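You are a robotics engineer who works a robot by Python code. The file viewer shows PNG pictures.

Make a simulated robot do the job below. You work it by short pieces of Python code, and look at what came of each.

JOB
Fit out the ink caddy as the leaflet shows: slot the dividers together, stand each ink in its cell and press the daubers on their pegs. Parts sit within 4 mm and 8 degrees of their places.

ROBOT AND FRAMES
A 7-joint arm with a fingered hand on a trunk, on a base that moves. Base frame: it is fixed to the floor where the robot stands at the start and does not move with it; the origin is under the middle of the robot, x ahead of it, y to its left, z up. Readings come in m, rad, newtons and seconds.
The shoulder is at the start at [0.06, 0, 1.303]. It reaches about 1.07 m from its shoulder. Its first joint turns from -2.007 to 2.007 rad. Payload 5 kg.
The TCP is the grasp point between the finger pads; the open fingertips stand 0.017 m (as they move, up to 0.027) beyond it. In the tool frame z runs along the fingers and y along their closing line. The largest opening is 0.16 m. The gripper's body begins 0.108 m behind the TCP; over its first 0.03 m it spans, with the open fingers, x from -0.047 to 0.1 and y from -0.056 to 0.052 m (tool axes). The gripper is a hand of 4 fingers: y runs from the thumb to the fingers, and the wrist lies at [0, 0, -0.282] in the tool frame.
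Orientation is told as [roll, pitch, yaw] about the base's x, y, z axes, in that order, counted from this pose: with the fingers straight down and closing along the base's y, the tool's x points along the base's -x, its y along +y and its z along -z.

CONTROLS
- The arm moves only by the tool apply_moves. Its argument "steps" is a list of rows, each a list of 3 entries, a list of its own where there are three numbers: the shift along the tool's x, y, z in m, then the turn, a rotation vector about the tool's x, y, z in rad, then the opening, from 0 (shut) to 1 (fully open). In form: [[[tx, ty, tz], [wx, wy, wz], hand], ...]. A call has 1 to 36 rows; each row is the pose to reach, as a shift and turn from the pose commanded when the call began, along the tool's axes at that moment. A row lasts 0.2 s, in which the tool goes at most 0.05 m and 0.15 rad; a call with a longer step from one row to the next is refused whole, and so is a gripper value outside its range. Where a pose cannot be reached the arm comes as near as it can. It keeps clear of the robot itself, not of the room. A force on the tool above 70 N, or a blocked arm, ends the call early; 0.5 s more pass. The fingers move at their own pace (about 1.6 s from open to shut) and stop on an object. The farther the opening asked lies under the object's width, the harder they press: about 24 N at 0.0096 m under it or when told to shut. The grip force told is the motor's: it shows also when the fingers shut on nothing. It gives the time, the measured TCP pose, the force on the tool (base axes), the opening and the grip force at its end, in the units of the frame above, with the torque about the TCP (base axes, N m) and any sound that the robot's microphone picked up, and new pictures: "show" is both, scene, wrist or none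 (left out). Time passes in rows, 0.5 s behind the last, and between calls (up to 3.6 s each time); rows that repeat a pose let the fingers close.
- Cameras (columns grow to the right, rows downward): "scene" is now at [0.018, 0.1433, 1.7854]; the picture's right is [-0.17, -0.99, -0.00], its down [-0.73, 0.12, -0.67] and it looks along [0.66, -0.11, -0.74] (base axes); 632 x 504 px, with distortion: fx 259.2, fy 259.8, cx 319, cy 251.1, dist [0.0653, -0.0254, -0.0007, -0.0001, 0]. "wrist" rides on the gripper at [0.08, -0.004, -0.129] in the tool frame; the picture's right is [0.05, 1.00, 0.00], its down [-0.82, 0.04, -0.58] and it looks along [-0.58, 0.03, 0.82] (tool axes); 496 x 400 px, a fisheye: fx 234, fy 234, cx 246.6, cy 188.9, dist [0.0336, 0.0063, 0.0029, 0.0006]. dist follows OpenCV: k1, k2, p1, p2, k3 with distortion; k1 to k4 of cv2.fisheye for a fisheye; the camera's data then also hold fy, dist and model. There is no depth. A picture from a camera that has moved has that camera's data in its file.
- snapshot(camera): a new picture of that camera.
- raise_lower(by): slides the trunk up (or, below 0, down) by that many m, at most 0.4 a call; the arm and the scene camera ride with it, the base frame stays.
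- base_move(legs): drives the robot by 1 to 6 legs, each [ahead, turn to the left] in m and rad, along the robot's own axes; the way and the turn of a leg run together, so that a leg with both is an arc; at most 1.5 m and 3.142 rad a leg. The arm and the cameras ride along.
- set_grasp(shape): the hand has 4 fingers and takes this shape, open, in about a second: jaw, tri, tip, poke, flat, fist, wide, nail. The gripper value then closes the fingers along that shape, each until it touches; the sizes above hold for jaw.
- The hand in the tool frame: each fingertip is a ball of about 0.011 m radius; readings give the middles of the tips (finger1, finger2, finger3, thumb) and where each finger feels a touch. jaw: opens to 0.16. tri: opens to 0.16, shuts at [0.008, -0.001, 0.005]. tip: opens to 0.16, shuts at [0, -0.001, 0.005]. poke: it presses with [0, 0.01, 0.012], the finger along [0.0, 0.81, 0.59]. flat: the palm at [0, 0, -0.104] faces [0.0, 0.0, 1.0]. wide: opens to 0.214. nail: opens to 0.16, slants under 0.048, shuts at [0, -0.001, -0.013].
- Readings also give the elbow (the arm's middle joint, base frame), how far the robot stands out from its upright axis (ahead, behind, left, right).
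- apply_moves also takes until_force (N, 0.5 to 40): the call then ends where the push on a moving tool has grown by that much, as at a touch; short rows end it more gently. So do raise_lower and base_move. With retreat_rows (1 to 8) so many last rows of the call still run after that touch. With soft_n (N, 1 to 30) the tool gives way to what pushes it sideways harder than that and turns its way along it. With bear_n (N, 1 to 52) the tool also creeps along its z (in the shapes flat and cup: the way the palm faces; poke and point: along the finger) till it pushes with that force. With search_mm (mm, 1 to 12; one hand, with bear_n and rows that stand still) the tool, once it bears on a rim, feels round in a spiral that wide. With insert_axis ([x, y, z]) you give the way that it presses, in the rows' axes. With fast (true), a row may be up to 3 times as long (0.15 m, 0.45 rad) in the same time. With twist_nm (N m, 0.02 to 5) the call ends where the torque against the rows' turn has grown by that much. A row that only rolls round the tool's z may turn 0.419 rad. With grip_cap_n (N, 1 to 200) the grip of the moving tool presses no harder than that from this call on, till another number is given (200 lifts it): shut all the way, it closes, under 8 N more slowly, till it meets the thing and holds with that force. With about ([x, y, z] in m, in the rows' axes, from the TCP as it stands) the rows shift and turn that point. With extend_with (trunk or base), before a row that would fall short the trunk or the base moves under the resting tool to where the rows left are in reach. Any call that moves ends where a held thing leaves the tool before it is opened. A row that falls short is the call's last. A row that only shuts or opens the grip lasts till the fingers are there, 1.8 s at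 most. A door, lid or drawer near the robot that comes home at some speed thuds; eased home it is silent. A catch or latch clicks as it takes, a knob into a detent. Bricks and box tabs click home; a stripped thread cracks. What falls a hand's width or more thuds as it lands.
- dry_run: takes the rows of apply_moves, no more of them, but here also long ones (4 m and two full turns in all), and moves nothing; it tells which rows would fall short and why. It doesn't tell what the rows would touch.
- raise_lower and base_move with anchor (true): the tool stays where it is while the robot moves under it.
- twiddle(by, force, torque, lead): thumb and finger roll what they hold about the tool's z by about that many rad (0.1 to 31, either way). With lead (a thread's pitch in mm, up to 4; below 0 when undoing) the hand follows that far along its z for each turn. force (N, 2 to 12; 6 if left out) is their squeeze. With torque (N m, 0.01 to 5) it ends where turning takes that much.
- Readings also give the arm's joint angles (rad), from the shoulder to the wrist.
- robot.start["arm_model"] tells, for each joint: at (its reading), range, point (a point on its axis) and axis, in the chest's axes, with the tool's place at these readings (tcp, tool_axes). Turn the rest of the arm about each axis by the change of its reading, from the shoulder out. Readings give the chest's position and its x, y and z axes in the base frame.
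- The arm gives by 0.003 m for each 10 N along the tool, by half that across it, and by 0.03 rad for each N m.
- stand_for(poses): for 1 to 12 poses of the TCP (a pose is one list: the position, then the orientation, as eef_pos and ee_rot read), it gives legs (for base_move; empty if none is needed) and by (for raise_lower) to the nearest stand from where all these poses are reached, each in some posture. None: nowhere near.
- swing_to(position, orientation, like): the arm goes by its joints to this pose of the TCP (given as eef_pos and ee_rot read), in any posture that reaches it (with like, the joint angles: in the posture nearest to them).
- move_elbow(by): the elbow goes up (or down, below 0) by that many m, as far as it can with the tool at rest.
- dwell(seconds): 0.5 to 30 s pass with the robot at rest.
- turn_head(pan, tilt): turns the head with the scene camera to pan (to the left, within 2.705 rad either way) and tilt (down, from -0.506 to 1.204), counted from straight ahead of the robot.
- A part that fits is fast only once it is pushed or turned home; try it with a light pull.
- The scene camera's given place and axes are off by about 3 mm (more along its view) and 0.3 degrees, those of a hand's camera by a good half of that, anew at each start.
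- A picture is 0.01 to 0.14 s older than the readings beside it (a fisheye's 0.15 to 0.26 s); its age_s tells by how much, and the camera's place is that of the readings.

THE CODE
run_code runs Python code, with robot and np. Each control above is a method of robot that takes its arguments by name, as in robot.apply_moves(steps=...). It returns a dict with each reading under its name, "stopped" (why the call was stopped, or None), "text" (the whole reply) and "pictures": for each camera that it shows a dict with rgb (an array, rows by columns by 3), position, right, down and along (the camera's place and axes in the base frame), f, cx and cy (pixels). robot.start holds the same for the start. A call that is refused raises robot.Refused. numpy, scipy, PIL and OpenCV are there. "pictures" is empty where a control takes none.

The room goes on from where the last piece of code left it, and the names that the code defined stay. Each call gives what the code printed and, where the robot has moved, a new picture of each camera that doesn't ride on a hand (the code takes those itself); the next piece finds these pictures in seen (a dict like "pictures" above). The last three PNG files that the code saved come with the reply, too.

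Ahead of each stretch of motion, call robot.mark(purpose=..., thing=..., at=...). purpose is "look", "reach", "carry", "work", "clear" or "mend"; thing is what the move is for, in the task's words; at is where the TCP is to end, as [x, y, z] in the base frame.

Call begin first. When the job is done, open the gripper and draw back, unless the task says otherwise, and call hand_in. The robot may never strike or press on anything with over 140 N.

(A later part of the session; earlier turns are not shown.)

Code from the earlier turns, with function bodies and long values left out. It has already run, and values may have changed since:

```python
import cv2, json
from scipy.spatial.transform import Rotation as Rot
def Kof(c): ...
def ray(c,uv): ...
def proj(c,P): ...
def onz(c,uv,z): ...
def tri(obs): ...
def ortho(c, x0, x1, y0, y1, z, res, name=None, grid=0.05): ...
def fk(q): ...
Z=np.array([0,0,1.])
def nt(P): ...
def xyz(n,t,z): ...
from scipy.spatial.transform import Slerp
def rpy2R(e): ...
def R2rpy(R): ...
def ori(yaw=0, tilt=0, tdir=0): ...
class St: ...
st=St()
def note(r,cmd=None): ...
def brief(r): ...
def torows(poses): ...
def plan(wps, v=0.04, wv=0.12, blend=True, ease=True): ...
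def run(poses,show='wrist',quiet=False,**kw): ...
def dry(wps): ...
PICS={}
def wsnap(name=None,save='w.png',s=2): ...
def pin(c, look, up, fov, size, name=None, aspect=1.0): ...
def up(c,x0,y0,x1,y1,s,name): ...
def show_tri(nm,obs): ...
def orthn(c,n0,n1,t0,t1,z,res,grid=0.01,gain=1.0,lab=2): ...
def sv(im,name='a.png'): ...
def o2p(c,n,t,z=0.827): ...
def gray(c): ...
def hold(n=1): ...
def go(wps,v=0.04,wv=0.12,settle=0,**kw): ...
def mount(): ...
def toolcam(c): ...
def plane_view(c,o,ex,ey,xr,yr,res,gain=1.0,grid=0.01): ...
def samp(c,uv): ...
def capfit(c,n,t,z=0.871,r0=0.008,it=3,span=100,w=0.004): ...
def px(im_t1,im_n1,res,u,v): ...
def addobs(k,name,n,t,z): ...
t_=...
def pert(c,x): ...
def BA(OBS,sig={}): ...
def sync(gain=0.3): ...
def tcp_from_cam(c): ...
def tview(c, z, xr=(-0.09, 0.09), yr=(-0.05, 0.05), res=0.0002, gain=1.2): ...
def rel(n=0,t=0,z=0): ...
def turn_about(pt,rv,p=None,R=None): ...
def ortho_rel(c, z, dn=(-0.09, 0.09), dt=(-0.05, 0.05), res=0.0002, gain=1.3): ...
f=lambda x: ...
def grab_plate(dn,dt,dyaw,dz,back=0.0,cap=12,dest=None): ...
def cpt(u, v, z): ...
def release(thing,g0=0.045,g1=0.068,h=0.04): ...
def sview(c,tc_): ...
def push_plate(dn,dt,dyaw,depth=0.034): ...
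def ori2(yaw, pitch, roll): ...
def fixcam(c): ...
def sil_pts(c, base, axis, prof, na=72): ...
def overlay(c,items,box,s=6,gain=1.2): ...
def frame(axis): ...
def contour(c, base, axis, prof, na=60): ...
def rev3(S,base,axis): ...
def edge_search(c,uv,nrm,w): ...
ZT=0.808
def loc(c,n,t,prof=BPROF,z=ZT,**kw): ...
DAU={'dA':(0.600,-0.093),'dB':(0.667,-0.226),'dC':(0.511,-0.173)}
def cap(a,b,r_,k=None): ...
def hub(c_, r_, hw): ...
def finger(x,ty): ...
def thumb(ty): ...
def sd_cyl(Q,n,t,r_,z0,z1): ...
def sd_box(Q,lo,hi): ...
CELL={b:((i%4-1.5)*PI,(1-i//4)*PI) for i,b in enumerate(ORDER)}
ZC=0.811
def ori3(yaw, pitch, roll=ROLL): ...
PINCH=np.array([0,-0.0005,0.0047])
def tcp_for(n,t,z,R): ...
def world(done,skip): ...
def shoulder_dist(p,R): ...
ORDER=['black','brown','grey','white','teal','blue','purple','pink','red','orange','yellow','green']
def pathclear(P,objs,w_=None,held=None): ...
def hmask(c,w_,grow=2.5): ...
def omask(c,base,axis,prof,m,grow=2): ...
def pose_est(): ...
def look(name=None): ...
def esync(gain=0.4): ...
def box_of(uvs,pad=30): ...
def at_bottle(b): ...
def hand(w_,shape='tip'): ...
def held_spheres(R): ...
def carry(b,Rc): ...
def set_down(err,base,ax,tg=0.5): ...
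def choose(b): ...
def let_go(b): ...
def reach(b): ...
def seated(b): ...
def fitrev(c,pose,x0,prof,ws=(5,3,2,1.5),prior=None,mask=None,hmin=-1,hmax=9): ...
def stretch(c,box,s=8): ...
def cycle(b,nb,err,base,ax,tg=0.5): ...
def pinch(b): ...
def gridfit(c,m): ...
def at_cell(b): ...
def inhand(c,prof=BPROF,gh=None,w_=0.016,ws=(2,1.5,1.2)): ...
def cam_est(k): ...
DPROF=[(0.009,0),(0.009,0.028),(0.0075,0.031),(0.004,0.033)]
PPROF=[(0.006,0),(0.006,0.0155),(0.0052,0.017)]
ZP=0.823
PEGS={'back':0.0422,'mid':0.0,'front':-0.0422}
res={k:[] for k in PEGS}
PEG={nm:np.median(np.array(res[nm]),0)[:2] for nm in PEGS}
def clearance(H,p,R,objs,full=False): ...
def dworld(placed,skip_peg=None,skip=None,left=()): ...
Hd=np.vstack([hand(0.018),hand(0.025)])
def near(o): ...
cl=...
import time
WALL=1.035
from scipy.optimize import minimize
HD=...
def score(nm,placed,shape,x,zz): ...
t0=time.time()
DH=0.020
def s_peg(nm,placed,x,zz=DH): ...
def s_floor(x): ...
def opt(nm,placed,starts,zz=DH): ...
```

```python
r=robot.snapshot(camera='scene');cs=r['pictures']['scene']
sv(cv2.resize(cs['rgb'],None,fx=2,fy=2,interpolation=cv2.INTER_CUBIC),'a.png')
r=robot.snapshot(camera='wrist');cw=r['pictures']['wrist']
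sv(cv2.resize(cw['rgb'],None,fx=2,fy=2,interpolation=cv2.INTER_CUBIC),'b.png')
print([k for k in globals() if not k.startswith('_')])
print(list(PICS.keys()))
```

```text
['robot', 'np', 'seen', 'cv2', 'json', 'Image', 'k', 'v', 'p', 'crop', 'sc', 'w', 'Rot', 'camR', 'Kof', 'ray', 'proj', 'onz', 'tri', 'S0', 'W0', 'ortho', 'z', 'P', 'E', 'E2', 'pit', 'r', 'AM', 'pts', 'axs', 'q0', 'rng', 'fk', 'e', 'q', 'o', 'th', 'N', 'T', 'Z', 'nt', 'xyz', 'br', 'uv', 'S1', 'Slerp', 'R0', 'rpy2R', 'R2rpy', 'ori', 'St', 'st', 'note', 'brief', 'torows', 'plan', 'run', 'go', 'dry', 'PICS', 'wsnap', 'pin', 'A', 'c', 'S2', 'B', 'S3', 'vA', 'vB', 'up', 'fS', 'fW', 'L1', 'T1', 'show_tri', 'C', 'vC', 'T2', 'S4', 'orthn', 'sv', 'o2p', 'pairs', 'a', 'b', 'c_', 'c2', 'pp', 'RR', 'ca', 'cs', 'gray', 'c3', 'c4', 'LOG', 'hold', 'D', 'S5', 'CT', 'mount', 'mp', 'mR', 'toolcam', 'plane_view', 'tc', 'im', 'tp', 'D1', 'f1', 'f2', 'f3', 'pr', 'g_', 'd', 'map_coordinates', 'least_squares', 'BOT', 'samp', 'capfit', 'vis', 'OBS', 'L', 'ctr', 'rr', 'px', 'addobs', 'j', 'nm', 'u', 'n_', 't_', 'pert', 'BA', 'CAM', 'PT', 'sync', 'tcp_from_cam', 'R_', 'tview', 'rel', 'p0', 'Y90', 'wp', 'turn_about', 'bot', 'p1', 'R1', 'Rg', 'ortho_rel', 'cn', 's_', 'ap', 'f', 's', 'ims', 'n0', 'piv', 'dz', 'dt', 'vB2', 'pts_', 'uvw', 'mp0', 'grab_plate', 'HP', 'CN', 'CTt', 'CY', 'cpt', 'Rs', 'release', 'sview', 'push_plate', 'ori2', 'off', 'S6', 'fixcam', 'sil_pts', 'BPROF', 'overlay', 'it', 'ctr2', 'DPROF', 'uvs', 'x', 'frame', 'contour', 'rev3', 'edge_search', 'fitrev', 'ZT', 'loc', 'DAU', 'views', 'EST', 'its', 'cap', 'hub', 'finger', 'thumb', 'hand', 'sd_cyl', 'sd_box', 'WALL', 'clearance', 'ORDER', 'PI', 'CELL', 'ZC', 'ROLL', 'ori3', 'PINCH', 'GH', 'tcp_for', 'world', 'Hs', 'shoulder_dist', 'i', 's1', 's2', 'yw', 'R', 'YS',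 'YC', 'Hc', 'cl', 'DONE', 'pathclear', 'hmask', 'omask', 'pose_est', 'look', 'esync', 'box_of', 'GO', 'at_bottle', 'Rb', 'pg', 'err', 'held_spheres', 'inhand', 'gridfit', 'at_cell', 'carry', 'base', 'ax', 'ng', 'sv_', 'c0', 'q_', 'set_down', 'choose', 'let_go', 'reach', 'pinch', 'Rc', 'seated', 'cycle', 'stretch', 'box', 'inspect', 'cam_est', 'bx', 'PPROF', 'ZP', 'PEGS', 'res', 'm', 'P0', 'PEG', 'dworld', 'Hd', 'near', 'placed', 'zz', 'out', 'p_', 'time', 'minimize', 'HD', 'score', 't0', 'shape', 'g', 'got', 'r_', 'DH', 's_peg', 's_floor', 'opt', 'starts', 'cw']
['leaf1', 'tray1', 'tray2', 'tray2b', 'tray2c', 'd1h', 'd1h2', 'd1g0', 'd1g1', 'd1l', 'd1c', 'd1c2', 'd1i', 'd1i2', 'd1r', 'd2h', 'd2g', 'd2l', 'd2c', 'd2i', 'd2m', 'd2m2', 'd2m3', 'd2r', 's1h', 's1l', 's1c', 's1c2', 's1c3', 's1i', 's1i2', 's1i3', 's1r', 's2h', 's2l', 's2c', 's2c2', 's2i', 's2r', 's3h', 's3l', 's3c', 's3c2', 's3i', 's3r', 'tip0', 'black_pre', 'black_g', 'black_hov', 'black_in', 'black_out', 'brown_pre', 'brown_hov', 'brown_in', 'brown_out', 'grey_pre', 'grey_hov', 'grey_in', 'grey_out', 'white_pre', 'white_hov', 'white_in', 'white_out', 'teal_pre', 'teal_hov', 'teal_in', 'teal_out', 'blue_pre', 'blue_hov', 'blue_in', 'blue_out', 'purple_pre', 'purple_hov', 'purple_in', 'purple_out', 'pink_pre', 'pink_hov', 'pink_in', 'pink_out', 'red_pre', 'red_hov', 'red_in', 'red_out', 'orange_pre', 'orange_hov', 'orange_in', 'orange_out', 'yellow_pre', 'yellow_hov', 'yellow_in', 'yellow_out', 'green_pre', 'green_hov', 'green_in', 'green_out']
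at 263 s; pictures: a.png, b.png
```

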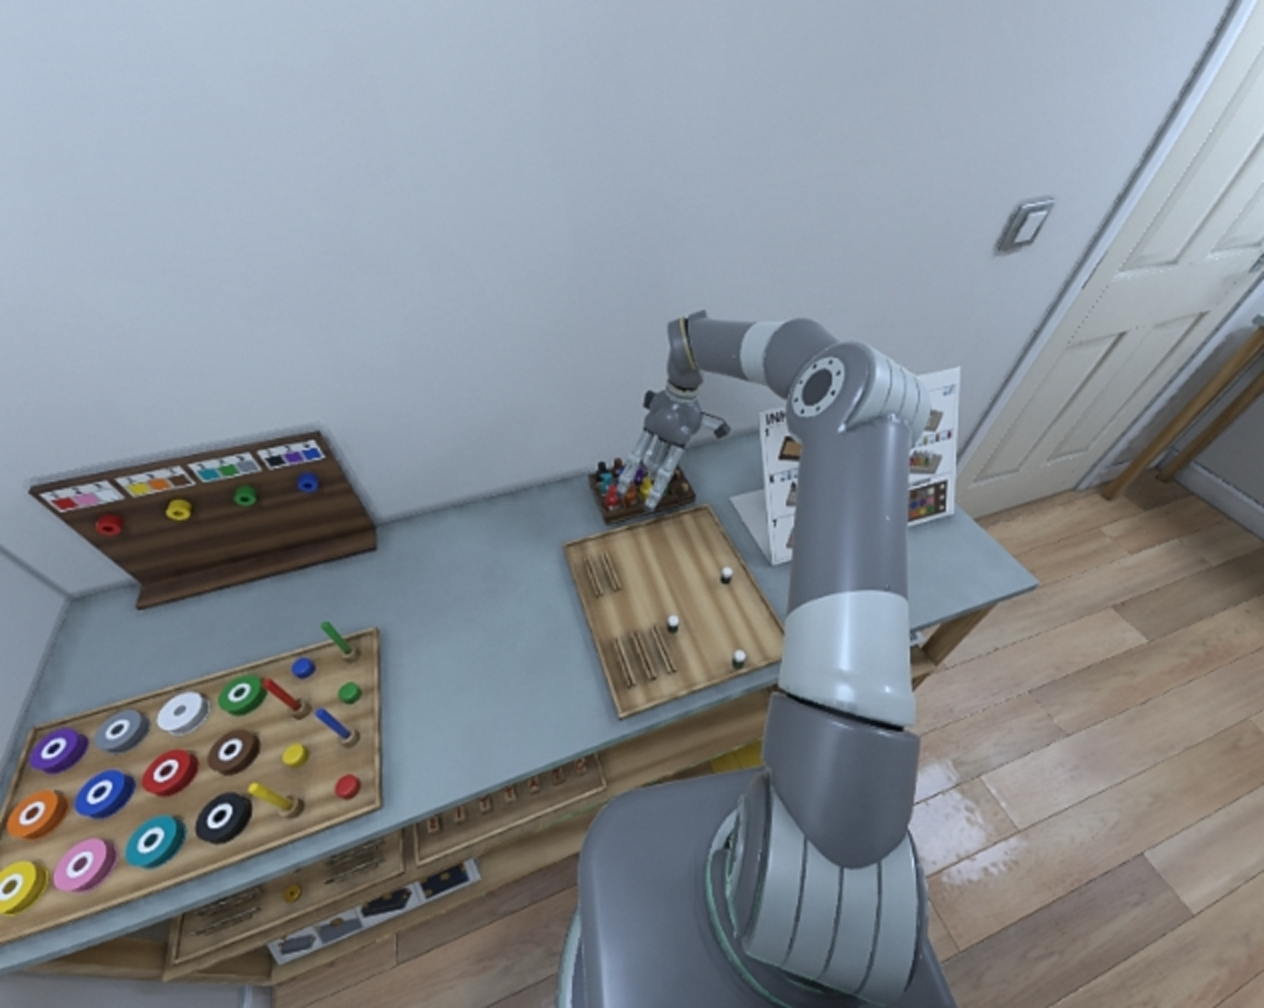

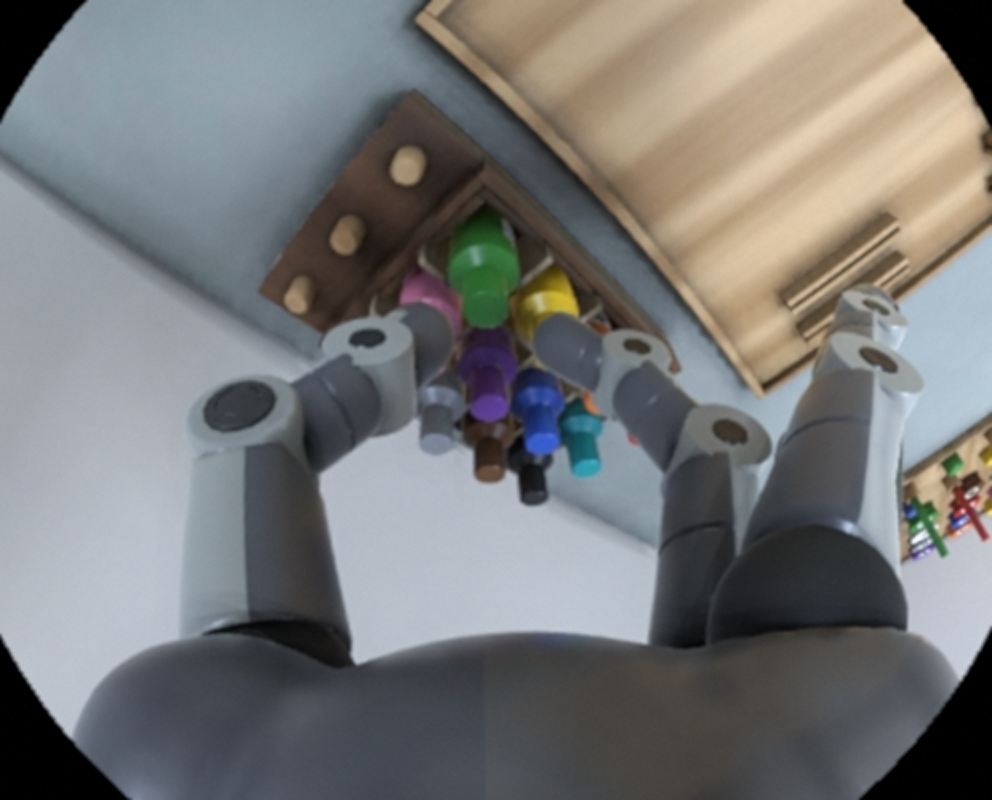

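```python
c=PICS['leaf1'];sv(cv2.resize(c['rgb'],None,fx=3,fy=3,interpolation=cv2.INTER_CUBIC),'a.png')
sv(overlay(cs,[],(310,265,400,350),10),'b.png')
```

```text
at 263 s; pictures: a.png, b.png
```

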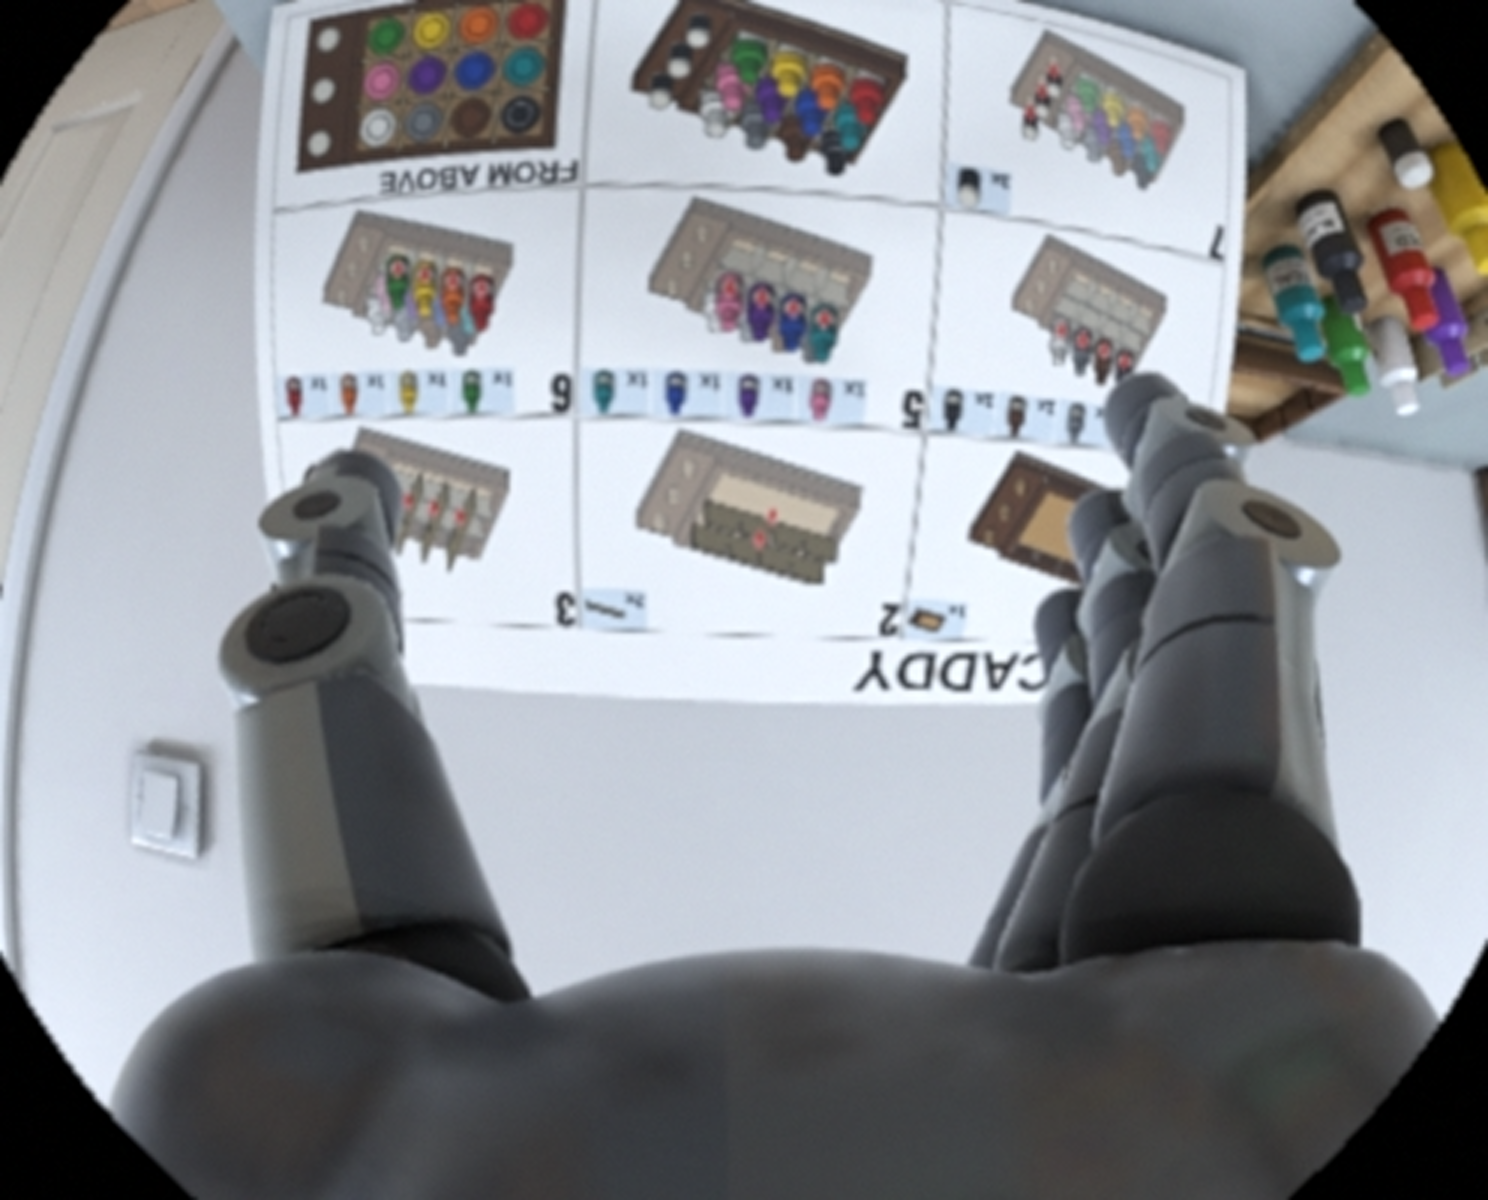

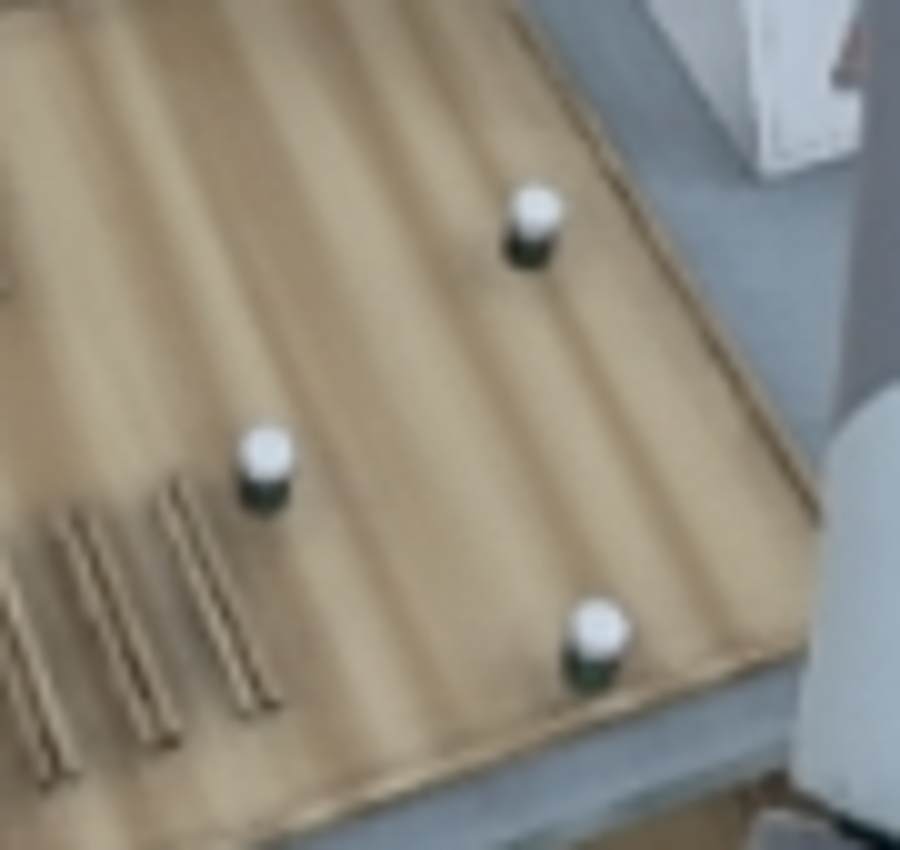

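```python
def show_cl(nm,placed,yw,pit,rol,zz=DH):
    R=ori3(np.radians(yw),pit,rol);p_=tcp_for(*PEG[nm],ZP+zz,R)
    o=dworld(placed,nm)
    a=clearance(hand(0.017),p_,R,o,True);b=clearance(hand(0.023),p_,R,o,True)
    print(nm,placed,yw,pit,rol,'sd %.3f'%shoulder_dist(p_,R),'floor %.1f'%(1000*s_floor([0,pit,rol])),'\n    ',{k:v for k,v in a.items() if v<10},'\n    ',{k:v for k,v in b.items() if v<8})
for yw,pit,rol in [(52,0.12,0.1),(55,0.15,0.08),(58,0.15,0.06),(58,0.25,0.08),(50,0.2,0.06)]:
    show_cl('front',(),yw,pit,rol)
    show_cl('front',('mid',),yw,pit,rol)
    show_cl('mid',(),yw,pit,rol)
for yw,pit,rol in [(-238,0.06,0.0),(-238,0,0.03),(-235,0,0.06),(-242,0,0.03)]:
    show_cl('mid',('front',),yw,pit,rol)
    show_cl('mid',(),yw,pit,rol)
for yw,pit,rol in [(-231,-0.4,0.0),(-226,-0.36,0.0),(-222,-0.33,0.01)]:
    for zz in(0.02,0.024,0.027): show_cl('back',('mid','front'),yw,pit,rol,zz)
```

```text
front () 52 0.12 0.1 sd 0.729 floor 7.2 
     {'grid': 5.9, 'plat': 7.6} 
     {'grid': 4.9, 'plat': 7.3}
front ('mid',) 52 0.12 0.1 sd 0.729 floor 7.2 
     {'mid': 5.2, 'grid': 5.9, 'plat': 7.6} 
     {'grid': 4.9, 'mid': 5.2, 'plat': 7.3}
mid () 52 0.12 0.1 sd 0.769 floor 7.2 
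     {'green': 1.4, 'grid': 2.9, 'yellow': 3.7, 'plat': 7.6} 
     {'green': 0.1, 'grid': 2.0, 'yellow': 4.6, 'plat': 7.3}
front () 55 0.15 0.08 sd 0.723 floor 7.7 
     {'grid': 6.3, 'plat': 8.0} 
     {'grid': 5.2, 'plat': 7.8}
front ('mid',) 55 0.15 0.08 sd 0.723 floor 7.7 
     {'mid': 3.7, 'grid': 6.3, 'plat': 8.0} 
     {'mid': 3.9, 'grid': 5.2, 'plat': 7.8}
mid () 55 0.15 0.08 sd 0.763 floor 7.7 
     {'green': 2.5, 'grid': 4.1, 'plat': 8.0, 'yellow': 9.2} 
     {'green': 1.2, 'grid': 3.3, 'plat': 7.8}
front () 58 0.15 0.06 sd 0.720 floor 8.2 
     {'grid': 6.7, 'plat': 8.4} 
     {'grid': 5.6}
front ('mid',) 58 0.15 0.06 sd 0.720 floor 8.2 
     {'mid': 2.0, 'grid': 6.7, 'plat': 8.4} 
     {'mid': 2.0, 'grid': 5.6}
mid () 58 0.15 0.06 sd 0.760 floor 8.2 
     {'green': 3.8, 'grid': 5.2, 'plat': 8.4, 'front': 9.6, 'back': 9.8} 
     {'green': 2.6, 'grid': 4.5}
front () 58 0.25 0.08 sd 0.720 floor 7.7 
     {'leaflet': -2.3, 'grid': 7.0, 'plat': 8.0, 'mid': 9.9} 
     {'leaflet': -2.3, 'grid': 5.9, 'plat': 7.8}
front ('mid',) 58 0.25 0.08 sd 0.720 floor 7.7 
     {'leaflet': -2.3, 'mid': 2.9, 'grid': 7.0, 'plat': 8.0} 
     {'leaflet': -2.3, 'mid': 2.9, 'grid': 5.9, 'plat': 7.8}
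mid () 58 0.25 0.08 sd 0.760 floor 7.7 
     {'green': 5.4, 'grid': 6.0, 'plat': 8.0, 'front': 9.2, 'back': 9.7} 
     {'green': 4.3, 'grid': 5.2, 'plat': 7.8}
front () 50 0.2 0.06 sd 0.709 floor 8.2 
     {'leaflet': 2.2, 'grid': 5.0, 'plat': 8.4} 
     {'leaflet': 2.2, 'grid': 3.7}
front ('mid',) 50 0.2 0.06 sd 0.709 floor 8.2 
     {'leaflet': 2.2, 'grid': 5.0, 'mid': 7.4, 'plat': 8.4} 
     {'leaflet': 2.2, 'grid': 3.7, 'mid': 7.5}
mid () 50 0.2 0.06 sd 0.749 floor 8.2 
     {'green': 0.3, 'grid': 1.8, 'yellow': 2.9, 'plat': 8.4} 
     {'green': -1.4, 'grid': 1.0, 'yellow': 3.9}
mid ('front',) -238 0.06 0.0 sd 0.767 floor 8.7 
     {'front': 3.2, 'grid': 4.9, 'white': 5.5, 'plat': 8.7, 'back': 9.3} 
     {'front': 3.4, 'white': 3.6, 'grid': 3.6}
mid () -238 0.06 0.0 sd 0.767 floor 8.7 
     {'grid': 4.9, 'white': 5.5, 'plat': 8.7, 'back': 9.3, 'front': 9.4} 
     {'white': 3.6, 'grid': 3.6}
mid ('front',) -238 0 0.03 sd 0.760 floor 8.9 
     {'front': 2.8, 'white': 3.8, 'grid': 4.2, 'plat': 9.1, 'back': 9.2} 
     {'white': 1.7, 'front': 2.8, 'grid': 3.1, 'back': 7.9}
mid () -238 0 0.03 sd 0.760 floor 8.9 
     {'white': 3.8, 'grid': 4.2, 'plat': 9.1, 'back': 9.2, 'front': 9.6} 
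     {'white': 1.7, 'grid': 3.1, 'back': 7.9}
mid ('front',) -235 0 0.06 sd 0.765 floor 8.2 
     {'white': 0.7, 'grid': 2.6, 'front': 4.7, 'plat': 8.4} 
     {'white': -0.3, 'grid': 1.5, 'front': 4.7}
mid () -235 0 0.06 sd 0.765 floor 8.2 
     {'white': 0.7, 'grid': 2.6, 'plat': 8.4} 
     {'white': -0.3, 'grid': 1.5}
mid ('front',) -242 0 0.03 sd 0.761 floor 8.9 
     {'front': 0.3, 'white': 5.3, 'grid': 5.7, 'back': 7.9, 'plat': 9.1} 
     {'front': 0.3, 'white': 3.5, 'grid': 4.6, 'back': 6.4}
mid () -242 0 0.03 sd 0.761 floor 8.9 
     {'white': 5.3, 'grid': 5.7, 'back': 7.9, 'front': 7.9, 'plat': 9.1} 
     {'white': 3.5, 'grid': 4.6, 'back': 6.4, 'front': 7.1}
back ('mid', 'front') -231 -0.4 0.0 sd 0.710 floor 3.2 
     {'mid': 1.3, 'grid': 3.1, 'wall': 3.5, 'front': 8.3, 'white': 8.6, 'plat': 8.8} 
     {'wall': 1.6, 'mid': 1.9, 'grid': 1.9}
back ('mid', 'front') -231 -0.4 0.0 sd 0.709 floor 3.2 
     {'mid': 2.6, 'wall': 3.5, 'grid': 6.3} 
     {'wall': 1.6, 'mid': 2.9, 'grid': 5.4}
back ('mid', 'front') -231 -0.4 0.0 sd 0.709 floor 3.2 
     {'wall': 3.5, 'mid': 3.6, 'grid': 8.9} 
     {'wall': 1.6, 'mid': 3.8}
back ('mid', 'front') -226 -0.36 0.0 sd 0.712 floor 4.4 
     {'grid': 2.3, 'mid': 5.1, 'wall': 6.6, 'white': 7.6, 'plat': 8.8} 
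     {'grid': 1.2, 'wall': 4.8, 'mid': 5.7, 'white': 7.1}
back ('mid', 'front') -226 -0.36 0.0 sd 0.712 floor 4.4 
     {'grid': 5.7, 'mid': 5.9, 'wall': 6.6, 'white': 8.7} 
     {'wall': 4.8, 'grid': 4.8, 'mid': 6.5}
back ('mid', 'front') -226 -0.36 0.0 sd 0.712 floor 4.4 
     {'wall': 6.6, 'mid': 6.8, 'grid': 8.4, 'white': 9.5} 
     {'wall': 4.8, 'mid': 7.3, 'grid': 7.6}
back ('mid', 'front') -222 -0.33 0.01 sd 0.716 floor 6.3 
     {'grid': 1.6, 'wall': 6.4, 'white': 6.8, 'mid': 7.9, 'plat': 9.0} 
     {'grid': 0.5, 'white': 6.0, 'wall': 6.4}
back ('mid', 'front') -222 -0.33 0.01 sd 0.716 floor 6.3 
     {'grid': 5.1, 'wall': 6.4, 'white': 7.5, 'mid': 8.7} 
     {'grid': 4.2, 'wall': 6.4, 'white': 7.0}
back ('mid', 'front') -222 -0.33 0.01 sd 0.716 floor 6.3 
     {'wall': 6.4, 'white': 7.8, 'grid': 7.8, 'mid': 9.4} 
     {'wall': 6.4, 'grid': 7.1, 'white': 7.7}
at 263 s; pictures: none, as the robot has not moved
```

```python
DH=0.021
PLACED=[];LEFT=['dA','dB','dC']
def pick_cl(d,yw,pit,rol,left):
    R=ori3(np.radians(yw),pit,rol);p_=tcp_for(*DAU[d],ZT+DH,R)
    print(d,yw,pit,rol,'sd %.3f'%shoulder_dist(p_,R),clearance(hand(0.031),p_,R,dworld((),None,d,left),True))
for yw in(40,25,10): pick_cl('dC',yw,0.06,0.06,LEFT)
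for yw in(-70,-90,-110): pick_cl('dA',yw,0.06,0.01,['dA','dB'])
for yw in(-200,-215,-226): pick_cl('dB',yw,-0.35,0.0,['dB'])
for yw in (48,52,55): show_cl('front',(),yw,0.06,0.06,DH)
def at(p,z): return np.array([p[0],p[1],z])
def d_reach(d,Rg,mids=()):
    p0=st.cp.copy();pg=tcp_for(*DAU[d],ZT+DH,Rg)
    dd=(pg-p0)*np.array([1,1,0]);u=dd/np.linalg.norm(dd)
    return p0,pg,u
Rg=ori3(np.radians(25),0.06,0.06);Rc=ori3(np.radians(52),0.06,0.06)
p0,pg,u=d_reach('dC',Rg)
GD=0.195
wp=[(at(p0+u*0.03,0.915),None,GD),(at(pg-u*0.035,0.895),Rg,GD),(pg+Z*0.04,Rg,GD),(pg+Z*0.024,Rg,GD)]
P=plan(wp,v=0.04)+[(pg+Z*h,Rg,GD) for h in(0.013,0.004,0,0)]
print(len(P),pathclear(P,dworld((),None,None,LEFT),0.031))
print(robot.dry_run(steps=torows(P))['text'])
pc=tcp_for(*PEG['front'],ZP+DH,Rc)
P2=P+[(pg+Z*0.05,Rg,0),(at((pg+pc)/2,0.91),Rg,0),(pc+Z*0.06,Rc,0),(pc,Rc,0)]
print(robot.dry_run(steps=torows(P2))['text'])
```

```text
dC 40 0.06 0.06 sd 0.341 {'rim': 4.3, 'floor': 9.0}
dC 25 0.06 0.06 sd 0.335 {'rim': 4.7, 'floor': 9.0}
dC 10 0.06 0.06 sd 0.329 {'rim': 7.4, 'floor': 9.0}
dA -70 0.06 0.01 sd 0.391 {'rim': 9.5, 'floor': 10.0}
dA -90 0.06 0.01 sd 0.396 {'floor': 10.0, 'rim': 13.8}
dA -110 0.06 0.01 sd 0.402 {'rim': 5.9, 'floor': 10.0}
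dB -200 -0.35 0.0 sd 0.399 {'floor': 6.5, 'rim': 7.2}
dB -215 -0.35 0.0 sd 0.401 {'floor': 6.5, 'rim': 9.4}
dB -226 -0.35 0.0 sd 0.408 {'rim': 0.9, 'floor': 6.5}
front () 48 0.06 0.06 sd 0.722 floor 9.2 
     {'grid': 5.3, 'plat': 9.4} 
     {'grid': 4.1}
front () 52 0.06 0.06 sd 0.723 floor 9.2 
     {'grid': 6.0, 'plat': 9.4} 
     {'grid': 4.9}
front () 55 0.06 0.06 sd 0.724 floor 9.2 
     {'grid': 6.6, 'plat': 9.4} 
     {'grid': 5.5}
16 (np.float64(0.004674154708784937), 'rim')
every row is in reach
fingertips at the last pose, as now bent (base frame): [[0.437, -0.004, 0.854], [0.518, -0.066, 0.831], [0.485, 0.032, 0.86], [0.546, -0.107, 0.83]]
every row is in reach
fingertips at the last pose, as now bent (base frame): [[0.8, -0.052, 0.868], [0.901, -0.071, 0.845], [0.827, 0.001, 0.874], [0.944, -0.094, 0.843]]
at 263 s; pictures: scene
```

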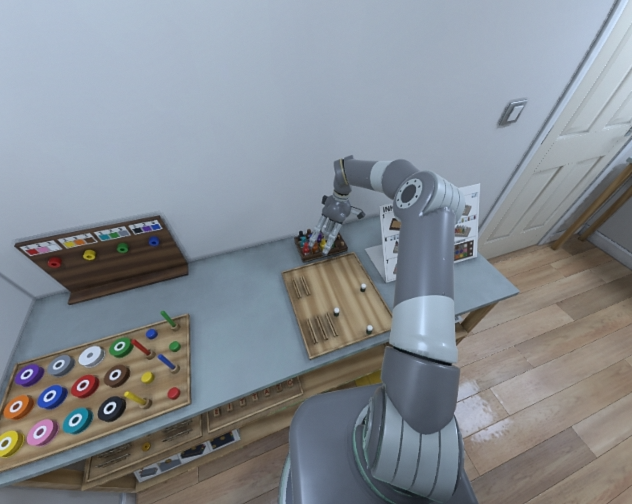

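```python
tiles=[]
for d in ['dC','dA','dB']:
    row=[]
    for k in PICS:
        if not(k.endswith('_pre')): continue
        c=cam_est(k);P3=xyz(*DAU[d],ZT+0.016)
        v_=P3-c['position']
        if v_@c['along']<0.3*np.linalg.norm(v_): continue
        uv=proj(c,[P3])[0]
        if not(15<uv[0]<480 and 15<uv[1]<300): continue
        m=hmask(c,0.029)
        if m[int(uv[1]),int(uv[0])]: continue
        try:
            x,q,uvs=loc(c,*DAU[d],prof=DPROF,mask=m,ws=(3,2,1.5))
        except Exception as e: continue
        print(d,k,'dist %.2f'%np.linalg.norm(v_),np.round((x-np.array(DAU[d]))*1000,1),round(q,2))
        if len(row)<5 and 26<uv[0]<470 and 26<uv[1]: row.append(cv2.resize(overlay(c,[uvs],(uv[0]-25,uv[1]-25,uv[0]+25,uv[1]+25),5),(250,250)))
    while len(row)<5: row.append(np.zeros((250,250,3),np.uint8))
    tiles.append(np.hstack(row))
sv(np.vstack(tiles),'a.png')
for d in DAU: print(d,proj(cs,[xyz(*DAU[d],ZT+0.028)]))
```

```text
dC brown_pre dist 0.16 [0.3 1.3] 0.69
dC blue_pre dist 0.18 [-0.3 -1.1] 0.88
dC pink_pre dist 0.21 [-0.9  0.5] 0.88
dC orange_pre dist 0.17 [0.1 1.1] 0.85
dA black_pre dist 0.27 [-0. -1.] 0.84
dA brown_pre dist 0.21 [-0.5 -1.6] 0.66
dA grey_pre dist 0.18 [-0.4 -2. ] 0.8
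dA teal_pre dist 0.27 [ 1.  -3.1] 0.85
dA pink_pre dist 0.29 [-1.7 -2. ] 0.88
dA red_pre dist 0.21 [ 0.2 -1. ] 0.9
dA orange_pre dist 0.24 [-1.1 -1.5] 0.87
dA yellow_pre dist 0.22 [-0.8 -3.2] 0.96
dA green_pre dist 0.25 [ 0.8 -2.5] 0.74
dB black_pre dist 0.18 [0.6 0.1] 0.79
dB brown_pre dist 0.21 [ 0.5 -0.7] 0.83
dB grey_pre dist 0.17 [ 0.5 -1. ] 0.84
dB red_pre dist 0.16 [ 1.  -0.2] 0.86
dB orange_pre dist 0.26 [-0.1 -0.3] 0.87
dB yellow_pre dist 0.18 [-0.  -1.9] 0.92
dA [[336.2936 309.5903]]
dB [[363.0645 285.5891]]
dC [[369.7898 326.961 ]]
at 263 s; pictures: a.png
```

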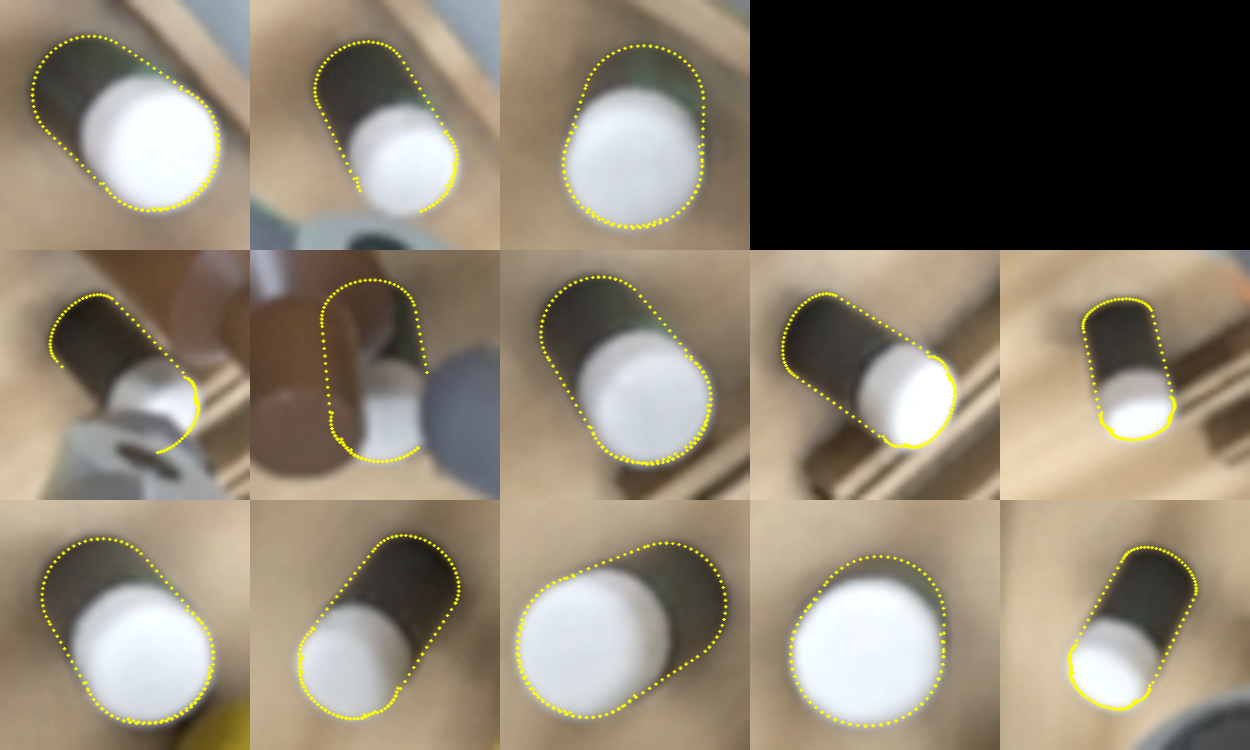

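```python
DAU['dA']=(DAU['dA'][0]-0.0002,DAU['dA'][1]-0.0018);DAU['dB']=(DAU['dB'][0]+0.0004,DAU['dB'][1]-0.0006)
robot.mark(purpose="reach",thing="dauber",at=list(pg))
r=run(P);print(r['joint angles'])
def at_dauber(d):
    c=look(d+'_pre');m=hmask(c,st.r['width'])
    x,q,uv=loc(c,*DAU[d],prof=DPROF,mask=m,ws=(5,3,2,1.5))
    err=xyz(x[0],x[1],ZT+DH)-(st.ep+st.eR@PINCH)
    print(d,'at',x,'fit',round(q,2),'n',len(uv),'err ntz',nt(err),'tool',st.eR.T@err,'tips',st.r['fingertips'][1],st.r['fingertips'][3])
    sv(overlay(c,[uv],(180,100,320,220),7),'a.png')
    return err,q
err,q=at_dauber('dC')
```

```text
t 266.4 ntz [ 0.5102 -0.1749  0.8347] rpy [0.066, -0.061, 0.605] F [-0.1, -0.6, -0.6] T [-0.02, -0.03, 0.04] w 0.031 ff 0.1 stop None
   joints allow a turn about the tool's z of [6.283, -1.396]
[0.857, 0.506, 0.541, 2.461, -0.67, 0.354, -2.075]
dC at [ 0.5111 -0.1738] fit 0.63 n 143 err ntz [ 0.0004  0.0004 -0.0014] tool [-0.0005  0.0001  0.0015] tips [-0.0004, 0.0259, 0.0058] [0.0001, -0.0275, 0.0036]
at 266 s; pictures: scene, a.png
```

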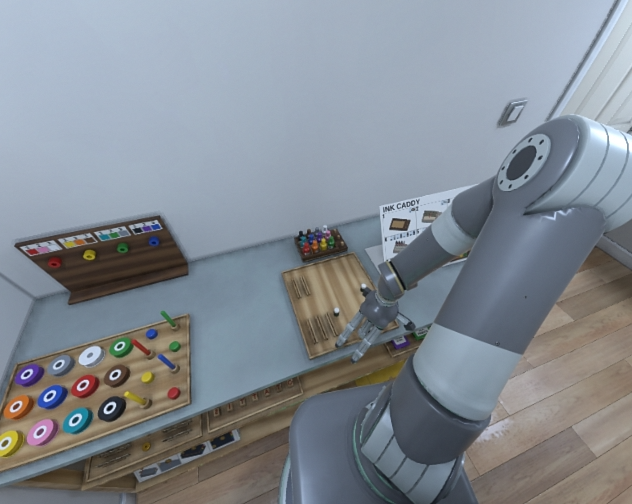

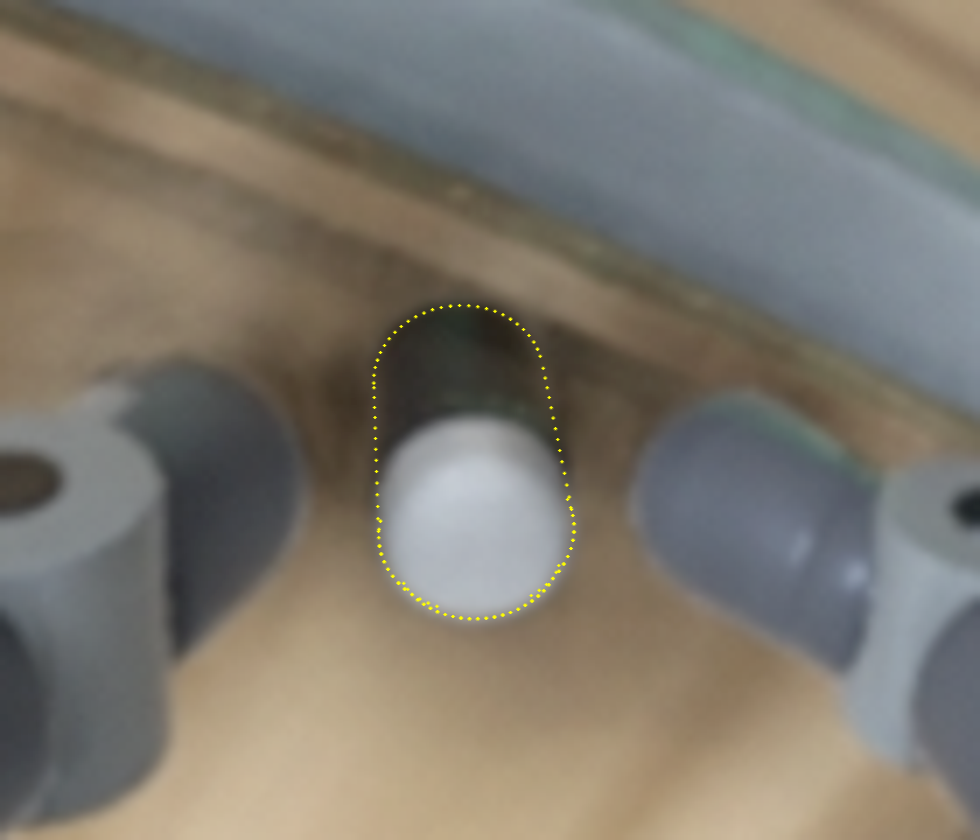

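```python
def d_pinch(err,cap_=16):
    err=err-0.0011*st.eR[:,0]*np.array([1,1,0])
    assert np.abs(nt(err)).max()<0.004 and 'touch' not in st.r
    p0=st.cp+err*np.array([1,1,0.6])
    r=run([(p0,st.cR,0.16),(p0,st.cR,0.0)],grip_cap_n=cap_)
    t_=r.get('touch');assert t_ and t_[1] and t_[3] and 0.012<r['width']<0.020
    sync(0.3)
def d_held(R):
    ax=R.T@Z;b0=PINCH-ax*DH
    return np.vstack([cap(b0+ax*0.009,b0+ax*0.024,0.009)]+[np.r_[b0+ax*0.002+0.007*(np.cos(a)*frame(ax)[0]+np.sin(a)*frame(ax)[1]),0.002][None] for a in np.linspace(0,6.28,12,endpoint=False)])
d_pinch(err)
LEFT.remove('dC')
p0=st.cp.copy();pc=tcp_for(*PEG['front'],ZP+DH,Rc)
dd=(pc-p0)*np.array([1,1,0]);u=dd/np.linalg.norm(dd);sl=Slerp([0,1],Rot.from_matrix([st.cR,Rc]))
wp=[(p0+Z*0.025,None,None),(at(p0+u*0.015,0.882),None,None),(at(p0+u*0.05,0.895),sl(0.15).as_matrix(),None),(at(pc-u*0.04,0.895),Rc,None),(at(pc-u*0.006,0.887),Rc,None),(pc+Z*0.030,Rc,None),(pc+Z*0.022,Rc,None)]
P=plan(wp,v=0.036)
cl=pathclear(P,dworld(PLACED,None,None,LEFT),0.017,d_held(st.cR));print(cl,len(P));assert cl[0]>0.003
t_=robot.dry_run(steps=torows(P+[(pc,Rc,0.)]))['text'];assert t_.startswith('every row'),t_
robot.mark(purpose="carry",thing="dauber",at=list(pc))
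r=run(P+[P[-1]]*2);print(r['joint angles'])
def at_peg(nm,tag='_hov'):
    c=look(nm+tag);(base,ax),x,q,uv,m=inhand(c,DPROF,DH,0.017)
    m=omask(c,base,ax,DPROF,m,1.0.__int__())
    px,pq,puv=loc(c,*PEG[nm],prof=PPROF,z=ZP,mask=m,ws=(4,2.5,1.5))
    err=xyz(px[0],px[1],ZP+0.017)-base
    print(nm,'in hand',x,'fit',round(q,2),'peg',px,px-PEG[nm],'fit',round(pq,2),len(puv),'base z %.4f'%base[2],'err ntz',nt(err),'tool',st.eR.T@(err*np.array([1,1,0])))
    sv(np.hstack([overlay(c,[uv,puv],(205,100,285,205),8),overlay(c,[],(205,100,285,205),8,1.6)]),'a.png')
    sv(overlay(c,[],(60,0,440,300),3),'b.png')
    return err,base,ax
err,base,ax=at_peg('front')
```

```text
t 267.8 ntz [ 0.5106 -0.1737  0.8336] rpy [0.066, -0.06, 0.606] F [0.0, -0.3, -0.5] T [0.0, -0.01, 0.01] w 0.0163 ff 15.6 stop None
   touch [None, [-0.0006, 0.0092, 0.0048], None, [0.0013, -0.0109, 0.0043]]
   joints allow a turn about the tool's z of [6.283, -1.396]
(np.float64(-0.002662262077270102), 'leaflet') 14
Traceback (most recent call last):
  File "code102", line 17, in <module>
    cl=pathclear(P,dworld(PLACED,None,None,LEFT),0.017,d_held(st.cR));print(cl,len(P));assert cl[0]>0.003
                                                                                              ^^^^^^^^^^^
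AssertionError
at 268 s; pictures: scene
```

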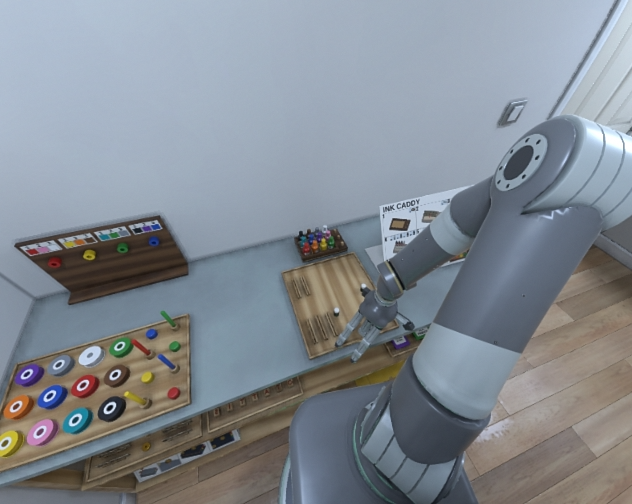

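```python
def leafclear(P):
    out=[];prev=(st.cp,st.cR,st.g);H=hand(0.02)
    for q in P:
        for f_ in(0.33,0.66,1.0):
            Q=nt(prev[0]+(q[0]-prev[0])*f_+H[:,:3]@q[1].T)
            face=(0.667-Q[:,0])*0.88+(Q[:,2]-0.805)*0.47;al=(Q[:,0]-0.667)*0.47+(Q[:,2]-0.805)*0.88
            out.append((sd_box(np.c_[face,Q[:,1],al],(-0.012,-0.76,0),(0.004,-0.322,0.315))-H[:,3]).min())
        prev=q
    return round(min(out)*1000,1)
wp=[(p0+Z*0.025,None,None),(at(p0+u*0.015,0.882),None,None),(xyz(0.56,-0.178,0.897),sl(0.1).as_matrix(),None),(xyz(0.83,-0.198,0.90),sl(0.8).as_matrix(),None),(xyz(0.872,-0.217,0.897),Rc,None),(at(pc,0.883),Rc,None),(pc+Z*0.030,Rc,None),(pc+Z*0.022,Rc,None)]
P=plan(wp,v=0.036)
cl=pathclear(P,dworld(PLACED,None,None,LEFT),0.017,d_held(st.cR));print(cl,len(P),leafclear(P),[pathclear(P[:1],dworld(PLACED,None,None,LEFT),0.017,d_held(st.cR))])
assert cl[0]>0.003 and leafclear(P)>14
t_=robot.dry_run(steps=torows(P+[(pc,Rc,0.)]))['text'];assert t_.startswith('every row'),t_
robot.mark(purpose="carry",thing="dauber",at=list(pc))
r=run(P+[P[-1]]*2);print(r['joint angles'])
def at_peg(nm,tag='_hov'):
    c=look(nm+tag);(base,ax),x,q,uv,m=inhand(c,DPROF,DH,0.017)
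    m=omask(c,base,ax,DPROF,m,1)
    px,pq,puv=loc(c,*PEG[nm],prof=PPROF,z=ZP,mask=m,ws=(4,2.5,1.5))
    err=xyz(px[0],px[1],ZP+0.017)-base
    print(nm,'in hand',x,'fit',round(q,2),'peg',px,px-PEG[nm],'fit',round(pq,2),len(puv),'base z %.4f'%base[2],'err ntz',nt(err),'tool',st.eR.T@(err*np.array([1,1,0])))
    sv(np.hstack([overlay(c,[uv,puv],(205,100,285,205),8),overlay(c,[],(205,100,285,205),8,1.6)]),'a.png')
    sv(overlay(c,[],(60,0,440,300),3),'b.png')
    return err,base,ax
err,base,ax=at_peg('front')
```

```text
(np.float64(0.0050000193700945415), 'front') 14 15.5 [(np.float64(0.00773417976085513), 'rim')]
t 271.3 ntz [ 0.8947 -0.2374  0.8723] rpy [0.066, -0.061, 1.073] F [0.1, 0.3, 0.0] T [-0.05, 0.01, 0.02] w 0.0141 ff 7.1 stop None
   mean force [-0.16, 0.23, -0.16]
   touch [None, [0.0013, 0.0082, 0.0047], None, [0.0012, -0.0114, 0.0044]]
   joints allow a turn about the tool's z of [6.283, 0.0]
[0.428, 1.148, 0.606, 1.002, -0.902, 1.377, -2.948]
front in hand [ 0.0004 -0.0026  0.0525 -0.0014] fit 0.81 peg [ 0.8964 -0.2349] [0.0012 0.0014] fit 0.96 28 base z 0.8468 err ntz [ 0.0022  0.0039 -0.0068] tool [-0.0044  0.0006  0.0003]
at 271 s; pictures: scene, a.png, b.png
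```

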